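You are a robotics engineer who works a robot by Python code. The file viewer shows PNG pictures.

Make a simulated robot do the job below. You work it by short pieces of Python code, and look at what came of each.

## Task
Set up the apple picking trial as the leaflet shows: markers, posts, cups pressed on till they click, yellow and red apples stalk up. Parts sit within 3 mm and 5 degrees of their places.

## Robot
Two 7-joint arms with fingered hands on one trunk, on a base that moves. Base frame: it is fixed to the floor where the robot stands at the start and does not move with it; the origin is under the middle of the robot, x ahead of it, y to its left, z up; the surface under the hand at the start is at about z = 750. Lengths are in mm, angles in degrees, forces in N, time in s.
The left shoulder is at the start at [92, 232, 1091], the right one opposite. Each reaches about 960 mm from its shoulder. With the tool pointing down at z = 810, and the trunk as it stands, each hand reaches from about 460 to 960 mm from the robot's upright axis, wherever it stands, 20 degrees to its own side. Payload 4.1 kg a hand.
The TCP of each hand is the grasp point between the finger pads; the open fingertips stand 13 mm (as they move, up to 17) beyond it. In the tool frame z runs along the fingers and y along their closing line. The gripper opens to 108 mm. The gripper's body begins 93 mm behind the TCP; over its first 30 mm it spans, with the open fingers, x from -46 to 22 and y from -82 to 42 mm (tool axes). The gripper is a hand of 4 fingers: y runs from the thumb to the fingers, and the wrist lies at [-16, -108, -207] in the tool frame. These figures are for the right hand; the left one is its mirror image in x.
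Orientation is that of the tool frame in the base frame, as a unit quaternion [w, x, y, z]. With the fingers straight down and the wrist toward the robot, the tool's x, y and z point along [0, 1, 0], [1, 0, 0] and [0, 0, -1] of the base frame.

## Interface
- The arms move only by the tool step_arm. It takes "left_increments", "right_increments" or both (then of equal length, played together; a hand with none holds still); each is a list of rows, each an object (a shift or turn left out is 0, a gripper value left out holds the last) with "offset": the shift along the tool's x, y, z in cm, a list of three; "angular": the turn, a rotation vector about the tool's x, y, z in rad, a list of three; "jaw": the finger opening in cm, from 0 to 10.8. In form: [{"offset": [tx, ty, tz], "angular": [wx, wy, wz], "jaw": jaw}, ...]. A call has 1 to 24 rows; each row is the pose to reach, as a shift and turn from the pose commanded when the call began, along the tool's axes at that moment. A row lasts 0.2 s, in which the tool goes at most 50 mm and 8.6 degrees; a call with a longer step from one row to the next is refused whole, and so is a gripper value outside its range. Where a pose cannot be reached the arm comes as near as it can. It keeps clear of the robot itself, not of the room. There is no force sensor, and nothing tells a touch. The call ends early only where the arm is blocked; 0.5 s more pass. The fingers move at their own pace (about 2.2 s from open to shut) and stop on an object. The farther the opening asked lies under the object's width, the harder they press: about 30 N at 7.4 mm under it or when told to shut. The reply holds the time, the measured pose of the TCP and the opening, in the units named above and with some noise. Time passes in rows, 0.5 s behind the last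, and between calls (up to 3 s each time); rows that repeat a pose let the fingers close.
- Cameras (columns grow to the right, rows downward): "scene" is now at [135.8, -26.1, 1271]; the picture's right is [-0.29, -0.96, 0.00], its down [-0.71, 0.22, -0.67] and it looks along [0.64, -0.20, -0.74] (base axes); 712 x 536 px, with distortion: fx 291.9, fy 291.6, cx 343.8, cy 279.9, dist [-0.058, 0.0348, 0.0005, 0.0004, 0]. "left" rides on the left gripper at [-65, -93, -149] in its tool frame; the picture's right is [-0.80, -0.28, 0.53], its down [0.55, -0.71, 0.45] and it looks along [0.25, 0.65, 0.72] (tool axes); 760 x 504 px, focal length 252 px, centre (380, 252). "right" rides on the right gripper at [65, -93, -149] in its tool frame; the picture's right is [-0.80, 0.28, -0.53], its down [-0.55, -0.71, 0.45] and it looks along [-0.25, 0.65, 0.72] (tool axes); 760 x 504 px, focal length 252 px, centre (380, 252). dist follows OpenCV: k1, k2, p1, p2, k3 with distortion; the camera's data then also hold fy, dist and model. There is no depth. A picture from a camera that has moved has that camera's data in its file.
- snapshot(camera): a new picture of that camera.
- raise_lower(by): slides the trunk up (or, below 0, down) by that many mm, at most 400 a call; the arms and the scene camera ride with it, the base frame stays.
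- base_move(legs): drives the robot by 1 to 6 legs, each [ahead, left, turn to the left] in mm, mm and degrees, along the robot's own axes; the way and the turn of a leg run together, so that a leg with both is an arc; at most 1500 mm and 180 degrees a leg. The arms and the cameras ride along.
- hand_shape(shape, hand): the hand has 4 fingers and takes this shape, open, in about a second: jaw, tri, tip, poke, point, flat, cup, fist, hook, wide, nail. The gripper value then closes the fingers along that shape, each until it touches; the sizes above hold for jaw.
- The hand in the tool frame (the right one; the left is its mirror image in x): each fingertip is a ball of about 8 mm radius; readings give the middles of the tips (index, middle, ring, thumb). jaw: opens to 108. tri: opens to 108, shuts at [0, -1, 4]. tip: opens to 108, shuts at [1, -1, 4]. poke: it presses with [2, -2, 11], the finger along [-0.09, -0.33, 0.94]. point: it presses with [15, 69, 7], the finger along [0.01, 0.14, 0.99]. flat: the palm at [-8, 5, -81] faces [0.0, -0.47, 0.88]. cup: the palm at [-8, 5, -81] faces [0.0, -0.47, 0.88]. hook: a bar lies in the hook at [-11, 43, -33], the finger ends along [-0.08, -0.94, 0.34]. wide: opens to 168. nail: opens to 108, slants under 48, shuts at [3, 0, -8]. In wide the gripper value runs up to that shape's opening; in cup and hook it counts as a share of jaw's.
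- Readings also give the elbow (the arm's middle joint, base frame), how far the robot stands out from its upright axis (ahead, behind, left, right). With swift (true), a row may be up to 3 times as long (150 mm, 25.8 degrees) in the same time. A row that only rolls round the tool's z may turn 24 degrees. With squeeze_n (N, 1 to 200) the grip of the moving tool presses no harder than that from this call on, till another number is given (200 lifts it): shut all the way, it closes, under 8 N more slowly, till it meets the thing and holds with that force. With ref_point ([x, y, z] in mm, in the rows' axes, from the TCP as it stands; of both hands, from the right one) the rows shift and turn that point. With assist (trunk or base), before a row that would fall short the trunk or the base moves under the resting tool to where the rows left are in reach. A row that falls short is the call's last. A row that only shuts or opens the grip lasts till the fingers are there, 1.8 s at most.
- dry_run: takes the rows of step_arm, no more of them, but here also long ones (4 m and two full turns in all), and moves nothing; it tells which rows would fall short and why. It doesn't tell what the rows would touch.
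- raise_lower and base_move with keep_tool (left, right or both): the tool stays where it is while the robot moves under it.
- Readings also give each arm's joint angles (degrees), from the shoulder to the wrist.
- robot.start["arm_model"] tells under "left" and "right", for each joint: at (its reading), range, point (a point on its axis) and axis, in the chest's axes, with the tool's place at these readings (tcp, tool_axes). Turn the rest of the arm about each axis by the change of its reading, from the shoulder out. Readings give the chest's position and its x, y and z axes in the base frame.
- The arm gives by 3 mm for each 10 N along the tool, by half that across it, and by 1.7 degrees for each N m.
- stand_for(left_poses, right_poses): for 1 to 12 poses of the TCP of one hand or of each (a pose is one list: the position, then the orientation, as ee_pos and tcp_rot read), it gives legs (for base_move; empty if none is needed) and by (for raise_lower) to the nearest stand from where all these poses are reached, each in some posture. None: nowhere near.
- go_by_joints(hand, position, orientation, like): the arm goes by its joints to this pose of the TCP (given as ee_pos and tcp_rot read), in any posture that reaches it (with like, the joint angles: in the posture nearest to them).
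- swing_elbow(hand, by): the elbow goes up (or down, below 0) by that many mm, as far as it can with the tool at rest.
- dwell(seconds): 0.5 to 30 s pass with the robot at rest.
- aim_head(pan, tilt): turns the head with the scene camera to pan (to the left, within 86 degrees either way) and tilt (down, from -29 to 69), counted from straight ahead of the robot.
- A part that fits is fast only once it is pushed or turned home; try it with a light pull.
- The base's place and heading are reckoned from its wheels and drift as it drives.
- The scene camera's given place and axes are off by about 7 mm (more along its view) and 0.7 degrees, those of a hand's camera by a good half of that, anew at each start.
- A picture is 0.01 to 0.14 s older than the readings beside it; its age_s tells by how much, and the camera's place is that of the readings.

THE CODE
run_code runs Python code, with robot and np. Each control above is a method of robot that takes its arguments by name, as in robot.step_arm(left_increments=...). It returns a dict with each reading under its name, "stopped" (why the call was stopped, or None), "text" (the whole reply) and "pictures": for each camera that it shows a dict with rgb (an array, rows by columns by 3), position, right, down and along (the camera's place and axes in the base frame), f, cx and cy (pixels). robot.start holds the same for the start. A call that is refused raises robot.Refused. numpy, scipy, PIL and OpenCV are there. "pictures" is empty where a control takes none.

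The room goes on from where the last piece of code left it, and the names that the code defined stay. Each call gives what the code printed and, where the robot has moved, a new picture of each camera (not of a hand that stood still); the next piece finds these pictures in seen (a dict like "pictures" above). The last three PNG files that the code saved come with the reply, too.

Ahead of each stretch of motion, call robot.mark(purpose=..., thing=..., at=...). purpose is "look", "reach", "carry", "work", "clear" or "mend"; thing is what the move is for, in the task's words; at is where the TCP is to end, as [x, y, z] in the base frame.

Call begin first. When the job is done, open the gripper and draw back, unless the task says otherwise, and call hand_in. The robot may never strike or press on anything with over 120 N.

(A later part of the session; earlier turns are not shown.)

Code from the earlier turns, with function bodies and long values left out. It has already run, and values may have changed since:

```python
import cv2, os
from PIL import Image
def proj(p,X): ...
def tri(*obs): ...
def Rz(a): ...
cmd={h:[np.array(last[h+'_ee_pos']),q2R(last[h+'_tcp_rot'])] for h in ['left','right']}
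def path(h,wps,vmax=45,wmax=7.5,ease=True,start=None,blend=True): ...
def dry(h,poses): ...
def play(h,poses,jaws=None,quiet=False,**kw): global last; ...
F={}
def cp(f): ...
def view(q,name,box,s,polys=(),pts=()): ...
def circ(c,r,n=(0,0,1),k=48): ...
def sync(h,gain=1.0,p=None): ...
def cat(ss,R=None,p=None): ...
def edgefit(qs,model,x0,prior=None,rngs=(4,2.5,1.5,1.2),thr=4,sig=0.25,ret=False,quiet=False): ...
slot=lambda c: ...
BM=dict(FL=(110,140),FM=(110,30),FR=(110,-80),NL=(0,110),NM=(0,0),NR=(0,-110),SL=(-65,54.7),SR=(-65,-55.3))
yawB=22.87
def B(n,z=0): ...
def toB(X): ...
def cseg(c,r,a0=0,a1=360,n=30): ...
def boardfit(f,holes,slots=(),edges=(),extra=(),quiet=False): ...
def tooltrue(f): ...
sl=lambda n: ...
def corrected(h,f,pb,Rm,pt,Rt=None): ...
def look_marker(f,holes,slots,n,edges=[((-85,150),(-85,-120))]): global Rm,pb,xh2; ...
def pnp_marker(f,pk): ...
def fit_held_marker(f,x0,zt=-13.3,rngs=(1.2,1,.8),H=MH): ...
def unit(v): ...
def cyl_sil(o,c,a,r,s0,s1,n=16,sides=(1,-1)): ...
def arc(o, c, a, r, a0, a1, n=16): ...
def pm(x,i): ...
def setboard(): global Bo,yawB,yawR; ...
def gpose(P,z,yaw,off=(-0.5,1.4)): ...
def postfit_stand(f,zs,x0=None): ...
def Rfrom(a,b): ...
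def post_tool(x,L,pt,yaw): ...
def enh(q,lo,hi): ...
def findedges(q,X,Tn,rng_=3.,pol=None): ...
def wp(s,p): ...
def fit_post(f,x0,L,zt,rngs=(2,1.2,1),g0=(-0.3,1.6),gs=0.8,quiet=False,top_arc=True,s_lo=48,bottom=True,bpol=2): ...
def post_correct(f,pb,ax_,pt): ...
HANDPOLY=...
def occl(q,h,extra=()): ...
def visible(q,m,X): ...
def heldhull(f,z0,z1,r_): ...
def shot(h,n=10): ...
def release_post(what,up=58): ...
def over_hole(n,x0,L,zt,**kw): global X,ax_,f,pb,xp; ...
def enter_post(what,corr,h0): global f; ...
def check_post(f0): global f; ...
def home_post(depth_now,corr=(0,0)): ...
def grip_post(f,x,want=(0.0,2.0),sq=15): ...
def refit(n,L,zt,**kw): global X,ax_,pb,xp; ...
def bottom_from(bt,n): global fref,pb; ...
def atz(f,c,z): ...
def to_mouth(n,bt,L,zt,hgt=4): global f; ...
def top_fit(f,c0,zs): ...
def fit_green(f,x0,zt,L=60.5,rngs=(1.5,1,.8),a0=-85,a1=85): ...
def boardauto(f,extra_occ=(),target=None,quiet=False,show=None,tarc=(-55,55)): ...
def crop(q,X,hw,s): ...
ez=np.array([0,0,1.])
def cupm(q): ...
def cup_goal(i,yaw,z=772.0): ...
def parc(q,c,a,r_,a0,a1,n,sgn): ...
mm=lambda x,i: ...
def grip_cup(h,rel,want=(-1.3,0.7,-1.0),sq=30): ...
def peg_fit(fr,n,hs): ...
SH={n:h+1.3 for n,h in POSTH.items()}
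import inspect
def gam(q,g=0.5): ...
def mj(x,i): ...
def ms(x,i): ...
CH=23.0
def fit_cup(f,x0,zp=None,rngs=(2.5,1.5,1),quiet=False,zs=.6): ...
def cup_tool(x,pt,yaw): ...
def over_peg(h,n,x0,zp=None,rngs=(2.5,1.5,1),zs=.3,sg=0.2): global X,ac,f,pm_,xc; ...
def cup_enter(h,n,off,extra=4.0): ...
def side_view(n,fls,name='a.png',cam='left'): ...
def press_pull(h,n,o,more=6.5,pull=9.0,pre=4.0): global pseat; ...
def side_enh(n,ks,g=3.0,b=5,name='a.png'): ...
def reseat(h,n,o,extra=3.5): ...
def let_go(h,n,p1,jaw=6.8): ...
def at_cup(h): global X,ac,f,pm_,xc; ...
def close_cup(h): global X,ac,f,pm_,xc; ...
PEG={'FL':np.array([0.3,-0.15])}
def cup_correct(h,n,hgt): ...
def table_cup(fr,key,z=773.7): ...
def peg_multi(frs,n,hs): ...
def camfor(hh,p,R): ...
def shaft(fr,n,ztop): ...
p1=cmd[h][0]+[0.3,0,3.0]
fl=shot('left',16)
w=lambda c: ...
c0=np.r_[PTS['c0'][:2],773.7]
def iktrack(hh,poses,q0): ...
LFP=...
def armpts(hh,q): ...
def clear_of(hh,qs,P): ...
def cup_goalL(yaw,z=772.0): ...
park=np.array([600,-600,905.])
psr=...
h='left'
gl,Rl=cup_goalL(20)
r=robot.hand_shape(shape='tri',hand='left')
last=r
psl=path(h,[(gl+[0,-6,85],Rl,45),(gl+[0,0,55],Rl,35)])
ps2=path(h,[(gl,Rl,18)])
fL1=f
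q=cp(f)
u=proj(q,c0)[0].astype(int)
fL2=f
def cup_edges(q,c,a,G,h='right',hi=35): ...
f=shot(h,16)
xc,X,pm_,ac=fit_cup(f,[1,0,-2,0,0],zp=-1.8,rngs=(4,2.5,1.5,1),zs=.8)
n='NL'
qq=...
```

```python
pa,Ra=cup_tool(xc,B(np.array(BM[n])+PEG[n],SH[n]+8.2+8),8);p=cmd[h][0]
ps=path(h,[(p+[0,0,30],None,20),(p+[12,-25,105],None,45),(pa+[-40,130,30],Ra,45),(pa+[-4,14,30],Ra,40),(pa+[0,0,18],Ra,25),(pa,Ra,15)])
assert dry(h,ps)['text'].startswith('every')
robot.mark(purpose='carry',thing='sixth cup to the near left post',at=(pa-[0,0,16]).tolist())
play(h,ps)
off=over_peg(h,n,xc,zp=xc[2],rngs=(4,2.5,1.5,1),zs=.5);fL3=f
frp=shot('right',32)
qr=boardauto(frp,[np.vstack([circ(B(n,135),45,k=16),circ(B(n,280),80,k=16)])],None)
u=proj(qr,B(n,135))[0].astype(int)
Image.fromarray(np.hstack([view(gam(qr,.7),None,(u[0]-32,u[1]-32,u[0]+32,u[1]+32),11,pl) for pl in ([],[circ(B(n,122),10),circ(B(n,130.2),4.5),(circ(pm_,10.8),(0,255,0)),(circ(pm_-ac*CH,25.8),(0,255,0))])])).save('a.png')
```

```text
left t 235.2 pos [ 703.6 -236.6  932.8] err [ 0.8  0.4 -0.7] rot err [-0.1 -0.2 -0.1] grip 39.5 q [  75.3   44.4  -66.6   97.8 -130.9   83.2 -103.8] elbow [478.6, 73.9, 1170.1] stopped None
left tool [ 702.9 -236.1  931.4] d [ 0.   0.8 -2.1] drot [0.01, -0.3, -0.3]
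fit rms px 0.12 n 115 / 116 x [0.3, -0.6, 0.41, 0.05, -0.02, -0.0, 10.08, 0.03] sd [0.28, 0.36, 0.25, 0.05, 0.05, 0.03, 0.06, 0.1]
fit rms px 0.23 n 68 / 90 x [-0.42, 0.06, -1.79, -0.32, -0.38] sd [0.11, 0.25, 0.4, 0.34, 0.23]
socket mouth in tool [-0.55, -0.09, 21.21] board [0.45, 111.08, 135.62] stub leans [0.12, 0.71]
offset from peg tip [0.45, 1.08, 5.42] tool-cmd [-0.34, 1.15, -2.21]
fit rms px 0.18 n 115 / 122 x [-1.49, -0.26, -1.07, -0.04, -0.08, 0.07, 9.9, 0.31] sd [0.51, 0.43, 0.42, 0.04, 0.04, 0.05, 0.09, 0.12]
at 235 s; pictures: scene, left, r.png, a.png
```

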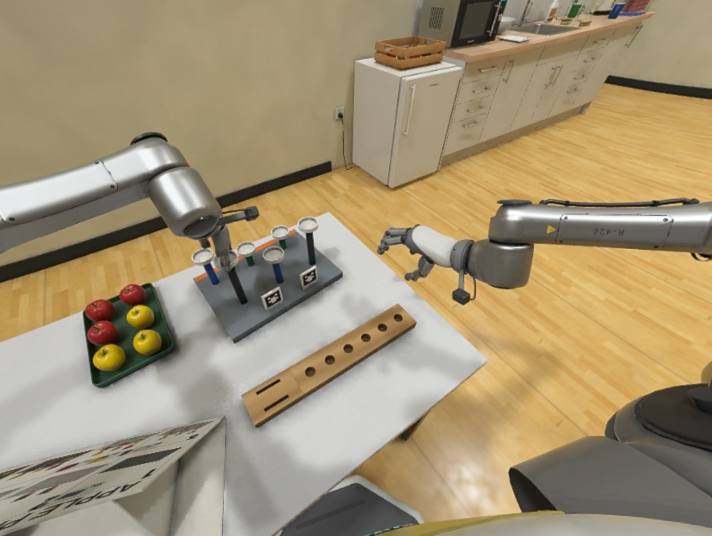

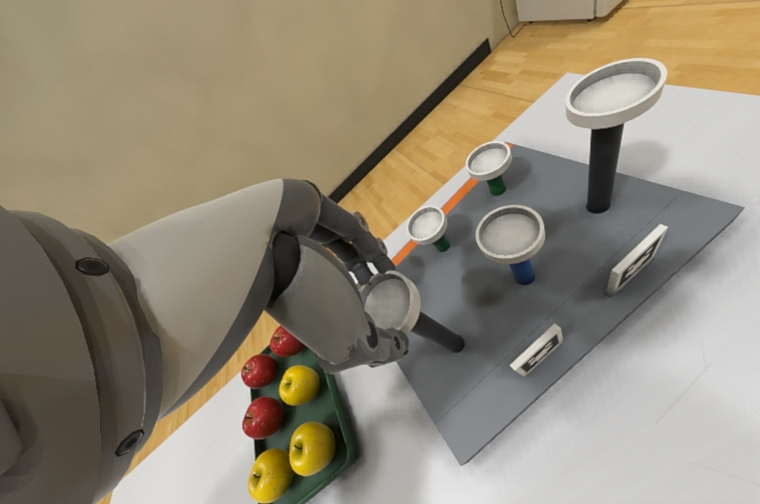

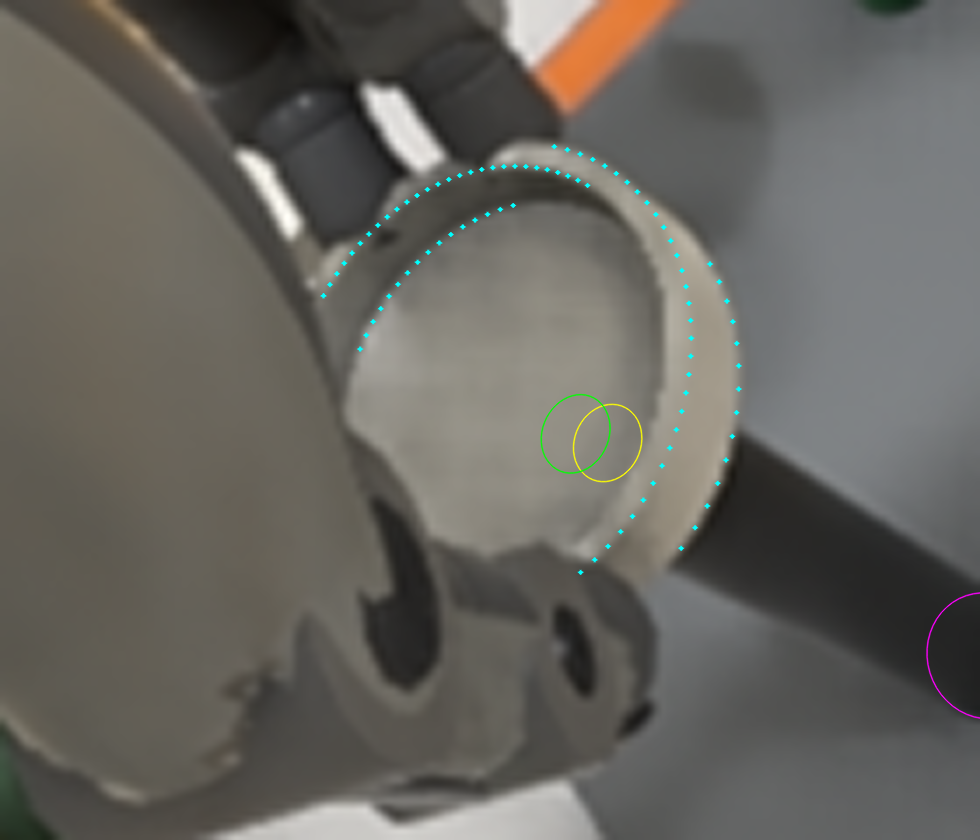

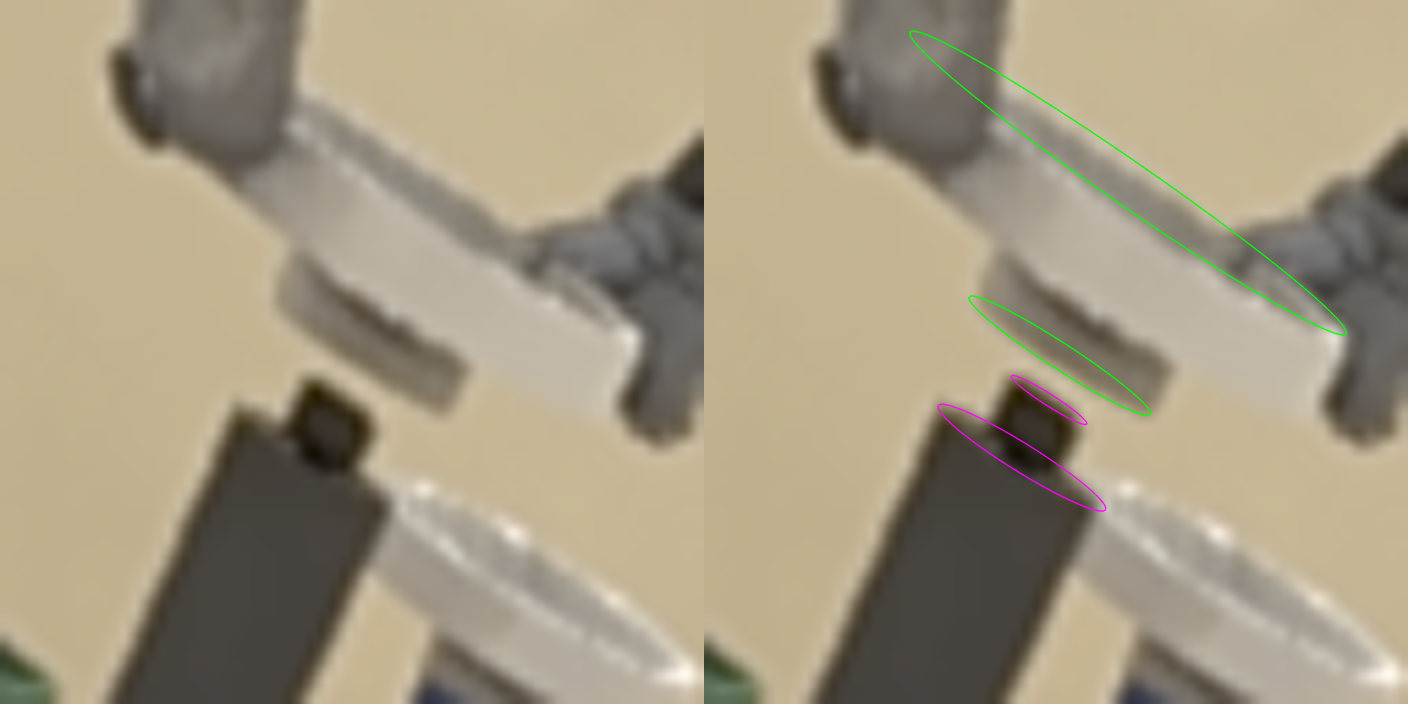

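```python
robot.mark(purpose='work',thing='press the sixth cup onto the near left post',at=(cmd[h][0]-[0,0,14]).tolist())
o=cup_enter(h,n,off)
def sideR(n,k,z=130):
    q=cp(k);u=proj(q,B(n,z))[0].astype(int);return view(gam(q,.7),None,(u[0]-28,u[1]-28,u[0]+28,u[1]+28),9,[circ(B(n,SH[n]),10)])
k1=shot('right',16);ims=[sideR(n,k1)]
if o[2]+8.2<1.2:
    R0=cmd[h][1];p=cmd[h][0]-Rz(yawB)@np.r_[o[:2]*.8,0]
    play(h,path(h,[(p-[0.5,0,6.3],R0,3.5)],ease=False))
    o=over_peg(h,n,xc,zp=xc[2]-.5,zs=.6,sg=0);print('pressed: mouth over shoulder',round(o[2]+8.2,2));k2=shot('right',16);ims.append(sideR(n,k2))
    pp=p+[0,0,4+5.5];robot.mark(purpose='work',thing='light pull on the cup',at=pp.tolist())
    play(h,path(h,[(pp,R0,5)]))
    o=over_peg(h,n,xc,zp=xc[2]+.8,zs=.6,sg=0);print('pulled: mouth over shoulder',round(o[2]+8.2,2));k3=shot('right',16);ims.append(sideR(n,k3))
Image.fromarray(np.hstack(ims)).save('a.png')
```

```text
left t 236.7 pos [ 703.5 -238.1  918.7] err [ 0.7 -0.3  3.2] rot err [ 0.3  0.1 -0.2] grip 38.9 q [  74.2   44.   -67.2   97.3 -131.8   81.9 -103.4] elbow [477.2, 75.9, 1163.2] stopped None
fit rms px 0.11 n 109 / 115 x [0.7, -0.39, -0.17, 0.01, -0.04, 0.04, 10.1, 0.05] sd [0.26, 0.35, 0.24, 0.05, 0.05, 0.03, 0.06, 0.1]
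fit rms px 0.23 n 68 / 90 x [0.11, 0.61, -2.14, 0.68, -0.55] sd [0.1, 0.26, 0.39, 0.37, 0.23]
socket mouth in tool [0.38, 0.39, 20.85] board [0.78, 111.43, 122.22] stub leans [-0.07, 1.3]
offset from peg tip [0.78, 1.43, -7.98] tool-cmd [-0.43, 1.76, 1.64]
mouth over shoulder 0.22
left t 237.6 pos [ 702.2 -239.4  917.5] err [ 0.  -0.3  8.3] rot err [ 0.2 -0.1 -0.1] grip 38.5 q [  74.1   43.7  -67.3   97.2 -132.3   81.8 -103.1] elbow [479.4, 77.1, 1163.3] stopped None
fit rms px 0.12 n 115 / 116 x [0.37, -0.87, 1.17, -0.0, 0.01, 0.04, 10.09, 0.06] sd [0.26, 0.35, 0.24, 0.05, 0.05, 0.03, 0.06, 0.1]
fit rms px 0.22 n 70 / 90 x [0.18, 0.8, -2.75, 0.78, -0.66] sd [0.12, 0.3, 0.46, 0.4, 0.24]
socket mouth in tool [0.49, 0.53, 20.24] board [-0.46, 109.63, 121.76] stub leans [0.04, 1.42]
offset from peg tip [-0.46, -0.37, -8.44] tool-cmd [-0.43, 0.77, 6.87]
pressed: mouth over shoulder -0.24
left t 239.1 pos [ 701.4 -238.2  924.7] err [-1.3  0.9 -0.3] rot err [ 0.3  0.1 -0.1] grip 39.5 q [  74.9   44.2  -67.    97.7 -131.2   82.5 -103.3] elbow [481.3, 78.5, 1168.1] stopped None
fit rms px 0.1 n 114 / 114 x [0.46, 0.07, 0.59, 0.06, 0.03, 0.13, 10.12, 0.04] sd [0.27, 0.36, 0.25, 0.05, 0.05, 0.03, 0.06, 0.1]
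fit rms px 0.24 n 71 / 90 x [-0.18, -0.05, -2.03, -0.1, -0.54] sd [0.11, 0.28, 0.44, 0.34, 0.24]
socket mouth in tool [-0.22, -0.27, 20.97] board [-1.47, 110.29, 128.78] stub leans [-0.35, 0.68]
offset from peg tip [-1.47, 0.29, -1.42] tool-cmd [-1.31, 1.79, -1.17]
pulled: mouth over shoulder 6.78
at 239 s; pictures: scene, left, r.png, a.png
```

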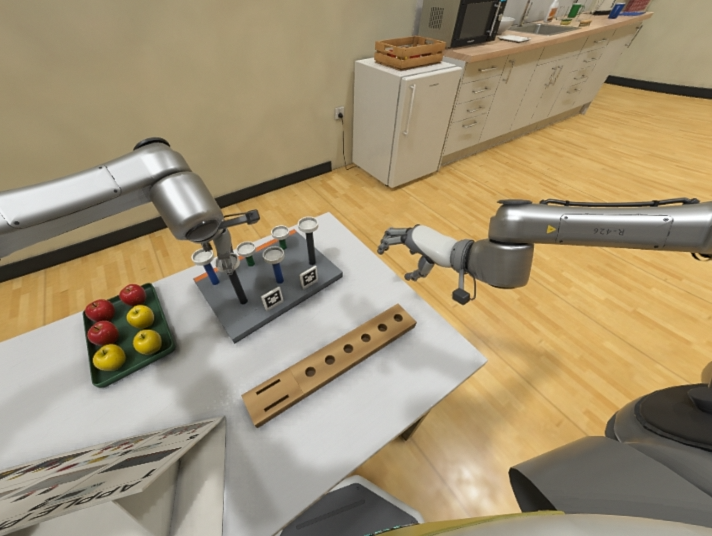

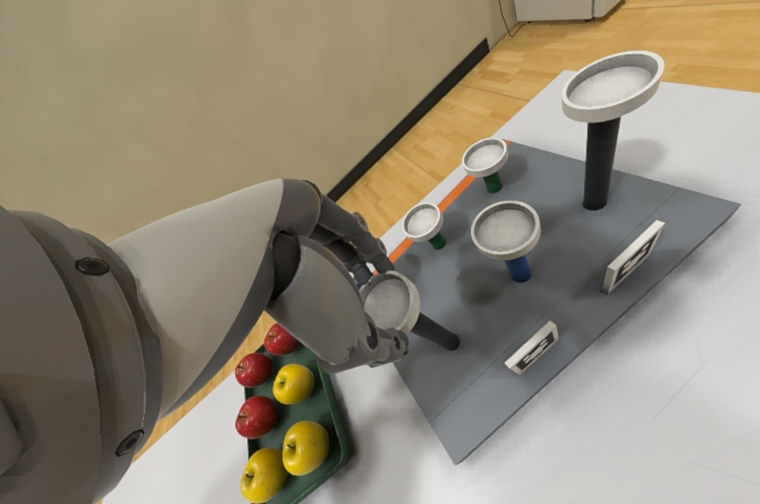

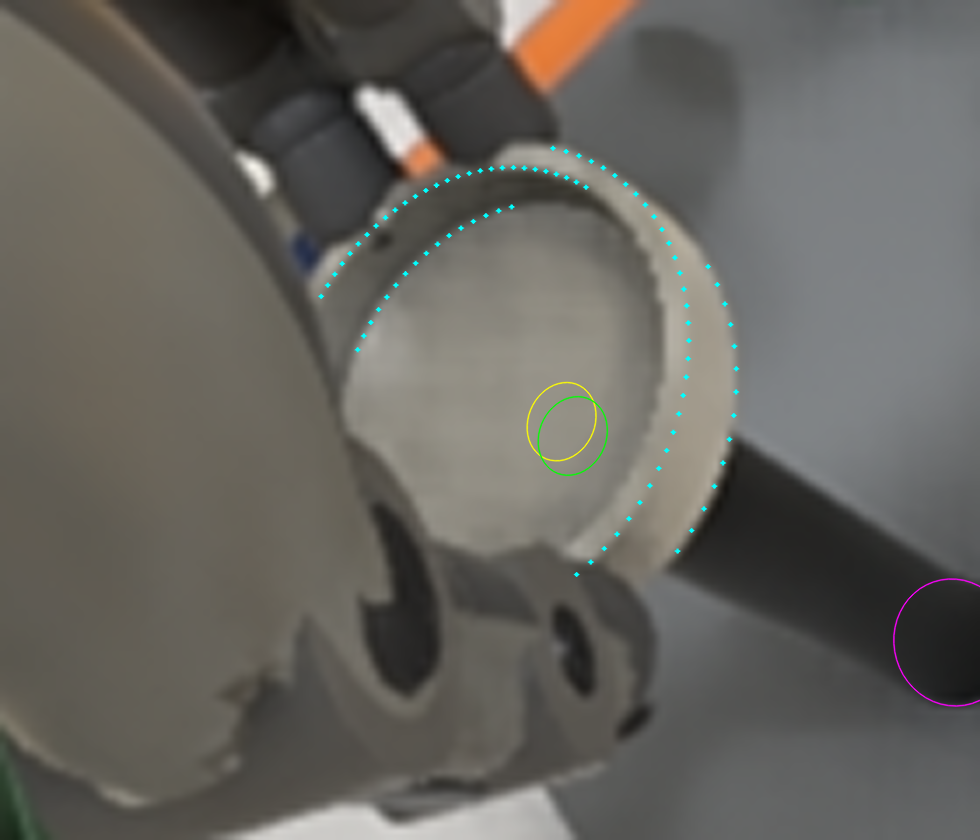

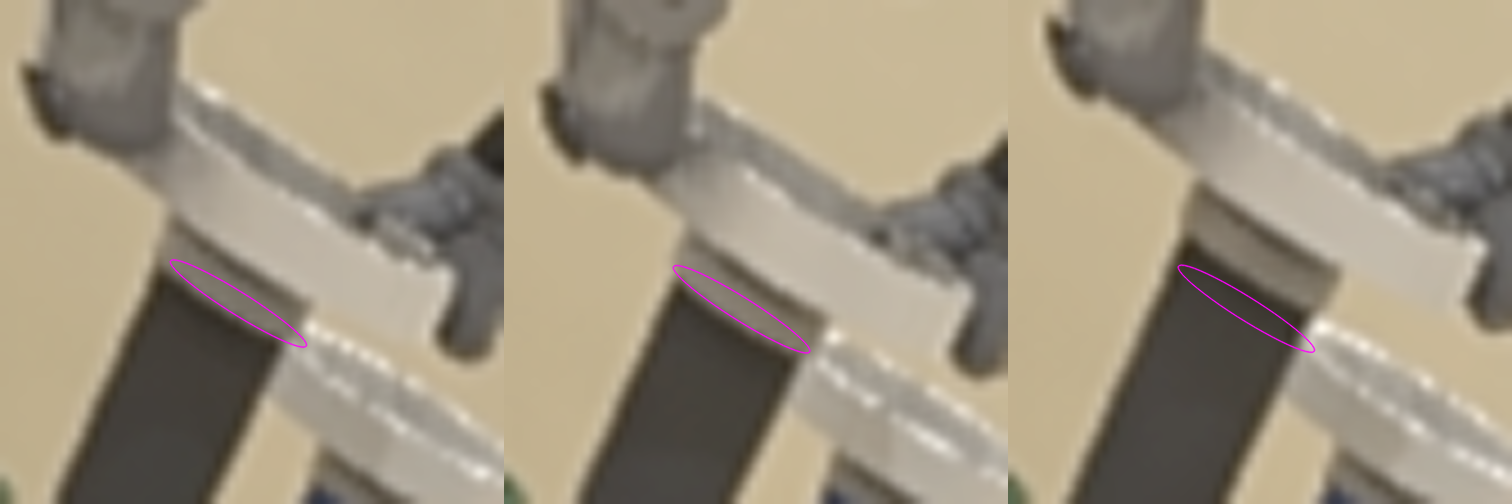

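```python
o=reseat(h,n,o,extra=4.0)
p1=cmd[h][0]+[0,0,3.0];R0=cmd[h][1]
Image.fromarray(F[fL1][1]['rgb'][30:300,410:760]).resize((1400,1080),Image.BICUBIC).save('a.png')
Image.fromarray(F[fl][1]['rgb'][205:360,380:545]).resize((1155,1085),Image.BICUBIC).save('b.png')
Image.fromarray(F[frp][1]['rgb'][10:150,0:220]).resize((1320,840),Image.BICUBIC).save('c.png')
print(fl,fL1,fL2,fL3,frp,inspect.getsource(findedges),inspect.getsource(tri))
```

```text
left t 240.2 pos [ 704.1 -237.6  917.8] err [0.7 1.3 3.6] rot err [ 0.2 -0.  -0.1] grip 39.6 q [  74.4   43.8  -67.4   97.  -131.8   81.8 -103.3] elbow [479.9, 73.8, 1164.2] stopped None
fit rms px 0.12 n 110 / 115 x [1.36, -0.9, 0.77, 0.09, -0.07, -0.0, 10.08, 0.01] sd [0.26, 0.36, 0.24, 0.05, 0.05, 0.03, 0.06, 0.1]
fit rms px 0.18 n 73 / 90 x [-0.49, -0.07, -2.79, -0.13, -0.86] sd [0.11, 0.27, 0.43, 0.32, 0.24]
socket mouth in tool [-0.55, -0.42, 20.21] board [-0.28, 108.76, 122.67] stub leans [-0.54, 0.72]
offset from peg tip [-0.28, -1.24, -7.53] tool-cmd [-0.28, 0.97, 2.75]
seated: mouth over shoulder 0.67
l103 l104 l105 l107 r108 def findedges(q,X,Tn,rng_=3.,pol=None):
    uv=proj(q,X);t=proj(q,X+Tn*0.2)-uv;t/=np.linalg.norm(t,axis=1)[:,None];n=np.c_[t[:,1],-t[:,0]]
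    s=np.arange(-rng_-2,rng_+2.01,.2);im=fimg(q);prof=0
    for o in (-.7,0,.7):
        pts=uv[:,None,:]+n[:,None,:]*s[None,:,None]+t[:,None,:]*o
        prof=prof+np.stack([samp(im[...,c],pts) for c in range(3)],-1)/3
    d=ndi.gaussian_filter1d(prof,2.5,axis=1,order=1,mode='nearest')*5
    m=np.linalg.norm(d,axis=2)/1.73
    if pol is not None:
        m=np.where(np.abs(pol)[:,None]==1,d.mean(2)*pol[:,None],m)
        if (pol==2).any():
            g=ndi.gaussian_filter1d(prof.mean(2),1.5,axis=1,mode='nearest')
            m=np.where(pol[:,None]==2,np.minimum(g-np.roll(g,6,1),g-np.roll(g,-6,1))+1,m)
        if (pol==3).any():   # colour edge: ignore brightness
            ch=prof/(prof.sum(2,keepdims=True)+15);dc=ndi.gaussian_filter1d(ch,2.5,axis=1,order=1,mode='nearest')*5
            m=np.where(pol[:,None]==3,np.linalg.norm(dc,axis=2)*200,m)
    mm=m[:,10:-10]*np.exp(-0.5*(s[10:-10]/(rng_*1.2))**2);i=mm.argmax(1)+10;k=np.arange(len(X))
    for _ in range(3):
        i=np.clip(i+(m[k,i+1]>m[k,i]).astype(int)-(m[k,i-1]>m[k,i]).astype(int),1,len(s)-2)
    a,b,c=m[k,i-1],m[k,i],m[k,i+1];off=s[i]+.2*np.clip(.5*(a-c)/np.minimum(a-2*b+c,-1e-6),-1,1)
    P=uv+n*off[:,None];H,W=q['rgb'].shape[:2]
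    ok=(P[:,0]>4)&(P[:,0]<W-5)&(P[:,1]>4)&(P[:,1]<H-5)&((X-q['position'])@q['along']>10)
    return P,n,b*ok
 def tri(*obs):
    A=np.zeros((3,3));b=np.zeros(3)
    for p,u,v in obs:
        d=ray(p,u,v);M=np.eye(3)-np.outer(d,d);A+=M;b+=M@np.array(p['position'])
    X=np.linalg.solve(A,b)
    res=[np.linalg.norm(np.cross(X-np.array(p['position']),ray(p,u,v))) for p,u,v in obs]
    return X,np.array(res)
at 240 s; pictures: scene, left, a.png, b.png, c.png
```

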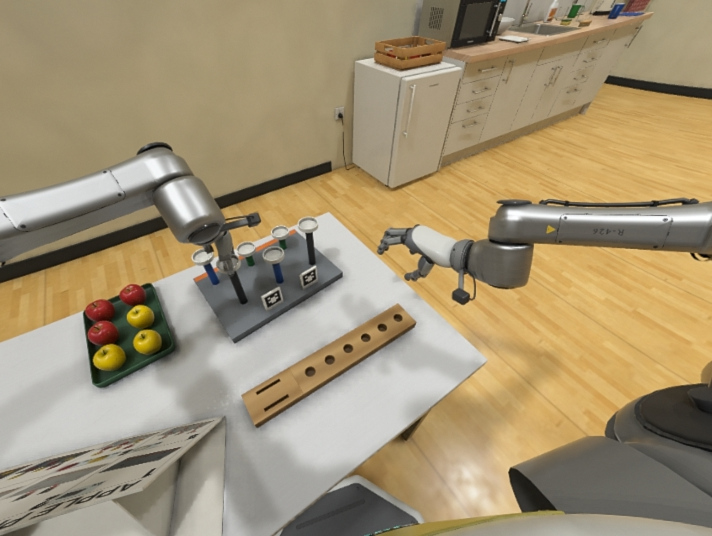

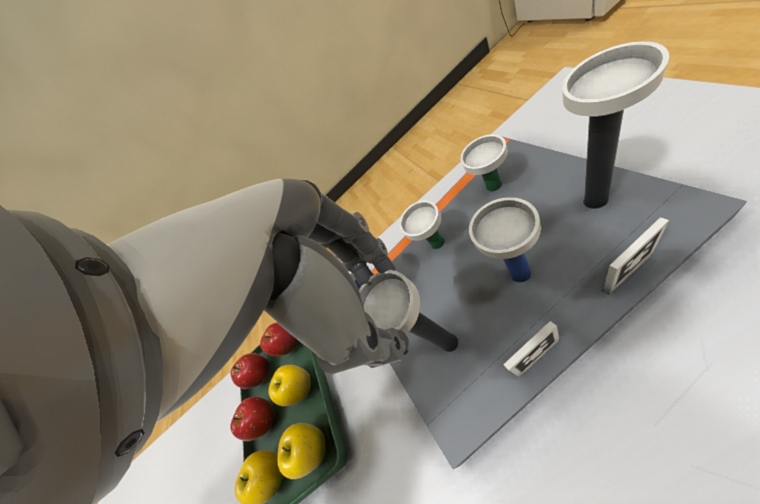

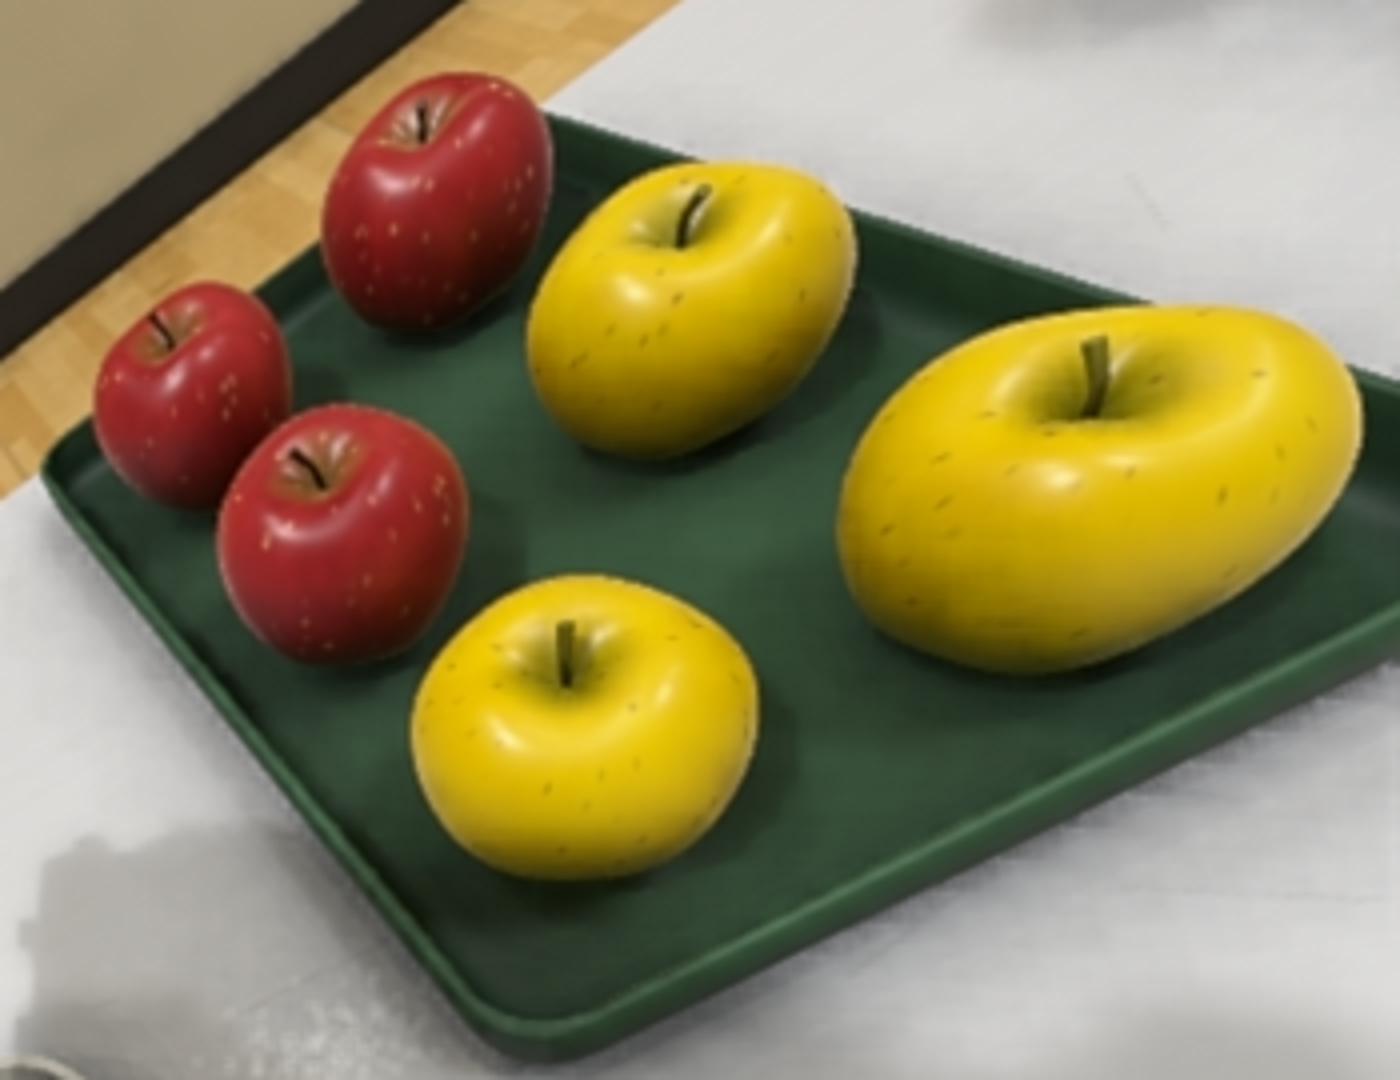

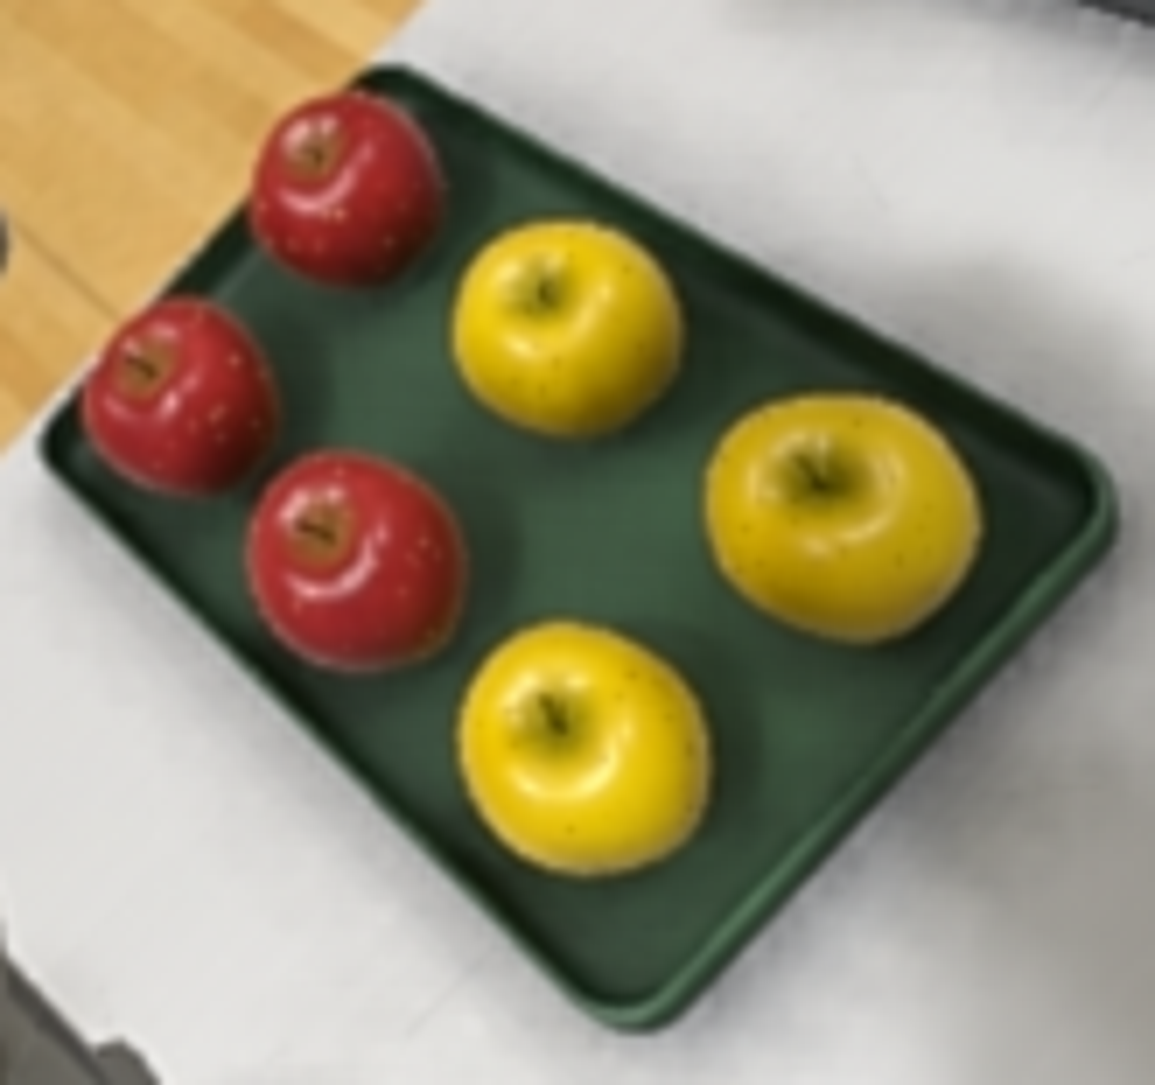

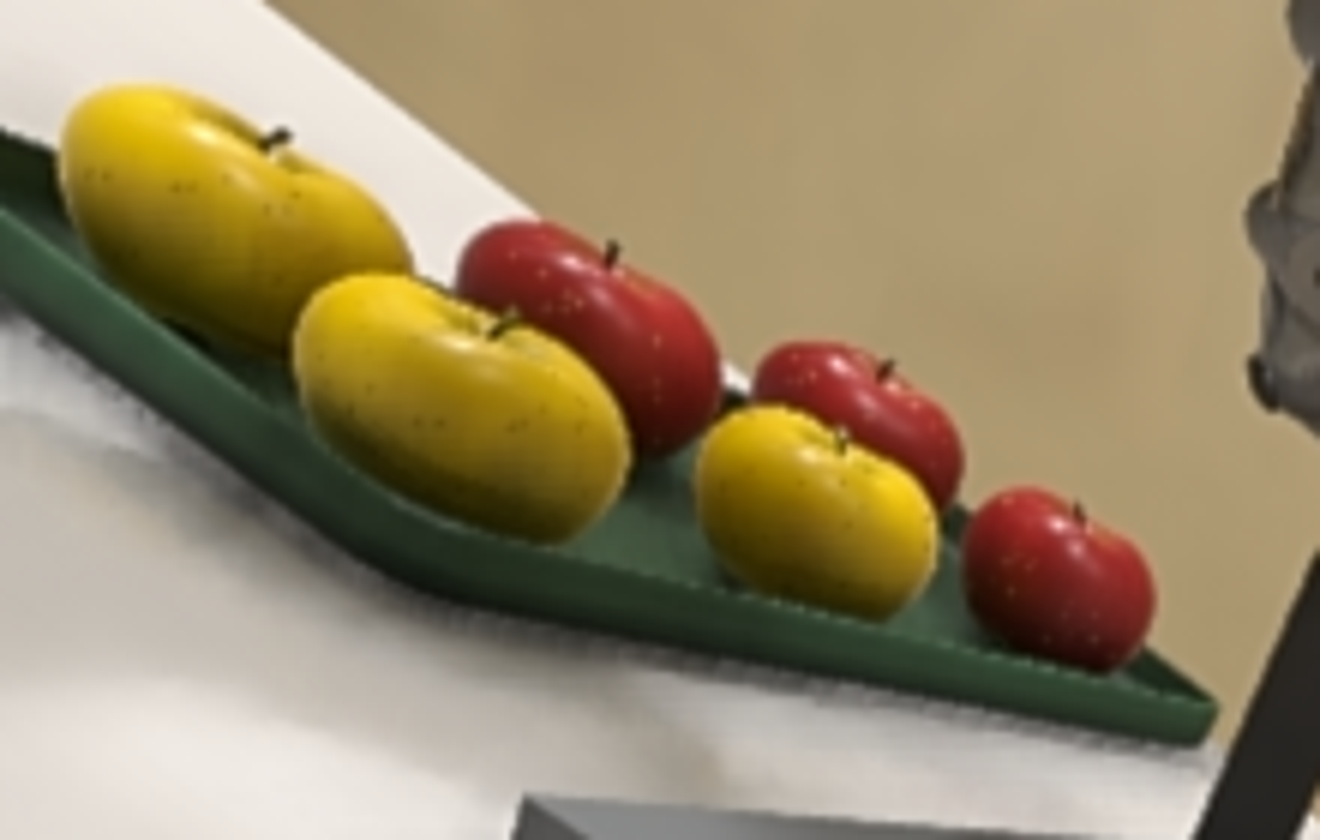

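```python
KS=np.array([0,2,3,4])
def apple_sil(o,c,a,A,n=40):
    w=o-c;D=np.linalg.norm(w);w=w/D;u=unit(np.cross(w,[0.13,0.05,1.]) if abs(w[2])<.98 else np.cross(w,[1,0,0.]));v=np.cross(w,u);ph=np.linspace(0,2*np.pi,n,endpoint=False)
    e=np.outer(np.cos(ph),u)+np.outer(np.sin(ph),v);hh=np.full(n,A[0])
    for _ in range(4):
        sb=hh/D;N=np.sqrt(1-sb**2)[:,None]*e+sb[:,None]*w;th=np.arccos(np.clip(N@a,-1,1));hh=np.cos(np.outer(th,KS))@A
    dh=-(np.sin(np.outer(th,KS))*KS)@A;et=(N*np.cos(th)[:,None]-a)/np.maximum(np.sin(th),1e-3)[:,None]
    X=c+hh[:,None]*N+dh[:,None]*et;T=np.cross(N,X-o);T/=np.linalg.norm(T,axis=1)[:,None]
    return X,T,np.zeros(n)
def apple_prof(A,n=91):
    th=np.linspace(0,np.pi,n);hh=np.cos(np.outer(th,KS))@A;dh=-(np.sin(np.outer(th,KS))*KS)@A
    return hh*np.sin(th)+dh*np.cos(th),hh*np.cos(th)-dh*np.sin(th)
# first guesses from two views
ql=cp(fl);q1=cp(fL1);qr=cp(frp)
px={'R1':((345,190),(438,200)),'R2':((180,397),(192,395)),'R3':((355,560),(343,533)),'Y1':((567,328),(692,310)),'Y2':((842,517),(1100,490)),'Y3':((585,748),(585,727))}
AP={}
for k,(a_,b_) in px.items():
    X,res=tri((ql,380+a_[0]/7-.5,205+a_[1]/7-.5),(q1,410+b_[0]/4-.5,30+b_[1]/4-.5));AP[k]=dict(c=X,A=np.array([32.,-2,0,0]));print(k,X,res)
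AF=[fl,fL1,fL2,fL3,frp,'r76','r81']
def apple_mask(q,k,hand):
    H,W=q['rgb'].shape[:2];m=np.zeros((H,W),np.uint8);o=q['position']
    if hand!='scene':
        hp=HANDPOLY.copy() if hand=='right' else LPOLY
        cv2.fillPoly(m,[hp.astype(np.int32)],1)
    for j,d in AP.items():
        if j!=k and np.linalg.norm(d['c']-o)<np.linalg.norm(AP[k]['c']-o):
            X=apple_sil(o,d['c'],ez,d['A'])[0]
            if ((X-o)@q['along']>10).all(): cv2.fillConvexPoly(m,np.clip(proj(q,X),-3000,3000).astype(np.int32),1)
    return cv2.dilate(m,np.ones((5,5),np.uint8))
LPOLY=np.array([[0,200],[110,235],[275,172],[320,175],[365,210],[395,255],[422,290],[415,375],[320,380],[262,325],[170,415],[100,504],[0,504]],float)
def fit_apple(k,frs,rngs=(4,2.5,1.5),quiet=False):
    qs=[cp(f_) for f_ in frs];d=AP[k];oks=[]
    for f_,q in zip(frs,qs):
        X=apple_sil(q['position'],d['c'],ez,d['A'])[0];ok=visible(q,apple_mask(q,k,F[f_][0]),X)
        if f_==frp: ok&=X[:,2]>778
        oks.append(ok)
    use=[i for i in range(len(qs)) if oks[i].sum()>4];qs=[qs[i] for i in use];oks=[oks[i] for i in use]
    def m(x,i):
        X,T,pl=apple_sil(qs[i]['position'],x[:3],ez,x[3:7]);return X[oks[i]],T[oks[i]],pl[oks[i]]
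    x=edgefit(qs,m,np.r_[d['c'],d['A']],rngs=rngs,prior=lambda x:np.r_[x[5]/1.5,x[6]/1.5],quiet=quiet,sig=.4)
    d['c']=x[:3];d['A']=x[3:7];r_,z_=apple_prof(d['A'])
    if not quiet: print(k,'centre',x[:3].round(1).tolist(),'diam',round(2*r_.max(),1),'at z',round(x[2]+z_[r_.argmax()],1),'top',round(x[2]+z_.max(),1),'bottom',round(x[2]+z_.min(),1))
for it in range(2):
    for k in AP: fit_apple(k,AF,rngs=(6,4,2.5) if it==0 else (2.5,1.5),quiet=it==0)
def showap(f_,bx,s,name):
    q=cp(f_);view(q,name,bx,s,[np.vstack([X,X[:1]]) for X in [apple_sil(q['position'],d['c'],ez,d['A'])[0] for d in AP.values()]])
showap(fL1,(410,30,760,300),4,'a.png');showap(fl,(380,205,545,360),6,'b.png');showap(frp,(0,10,220,150),6,'c.png')
```

```text
R1 [797.6  42.9 788.3] [0. 0.]
R2 [766.4 114.5 789.5] [0.3 0.3]
R3 [690.4  90.4 790.3] [0.1 0.1]
Y1 [718.9  13.2 785.4] [0.4 0.4]
Y2 [636.1 -12.6 788.6] [0.6 0.6]
Y3 [618.3  63.4 790.6] [0.1 0.1]
fit rms px 0.8 n 208 / 216 x [800.43, 43.8, 780.33, 30.74, 2.87, -1.84, 0.04] sd [0.06, 0.05, 0.13, 0.09, 0.14, 0.08, 0.08]
R1 centre [800.4, 43.8, 780.3] diam 55.8 at z 785.8 top 812.2 bottom 744.8
fit rms px 0.84 n 164 / 181 x [769.22, 115.12, 783.1, 29.38, 1.26, -0.83, -0.75] sd [0.08, 0.07, 0.26, 0.16, 0.24, 0.14, 0.11]
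R2 centre [769.2, 115.1, 783.1] diam 54.7 at z 785.6 top 812.1 bottom 752.4
fit rms px 0.75 n 150 / 162 x [693.91, 91.66, 784.16, 29.29, 1.26, -0.24, -0.6] sd [0.09, 0.05, 0.23, 0.15, 0.23, 0.13, 0.12]
R3 centre [693.9, 91.7, 784.2] diam 54.9 at z 784.9 top 813.9 bottom 754.0
fit rms px 0.86 n 212 / 223 x [720.61, 14.43, 779.41, 29.89, 2.05, -1.31, -0.45] sd [0.05, 0.04, 0.13, 0.09, 0.15, 0.08, 0.08]
Y1 centre [720.6, 14.4, 779.4] diam 54.8 at z 783.3 top 809.6 bottom 746.6
fit rms px 1.09 n 172 / 172 x [640.2, -11.42, 782.12, 28.34, 0.03, -1.29, -0.62] sd [0.04, 0.04, 0.17, 0.12, 0.18, 0.09, 0.09]
Y2 centre [640.2, -11.4, 782.1] diam 55.4 at z 786.0 top 808.6 bottom 753.1
fit rms px 0.94 n 162 / 164 x [622.22, 65.03, 783.15, 27.32, -0.99, -0.31, -1.2] sd [0.08, 0.04, 0.37, 0.23, 0.34, 0.17, 0.12]
Y3 centre [622.2, 65.0, 783.1] diam 54.2 at z 784.1 top 808.0 bottom 757.7
at 240 s; pictures: a.png, b.png, c.png
```

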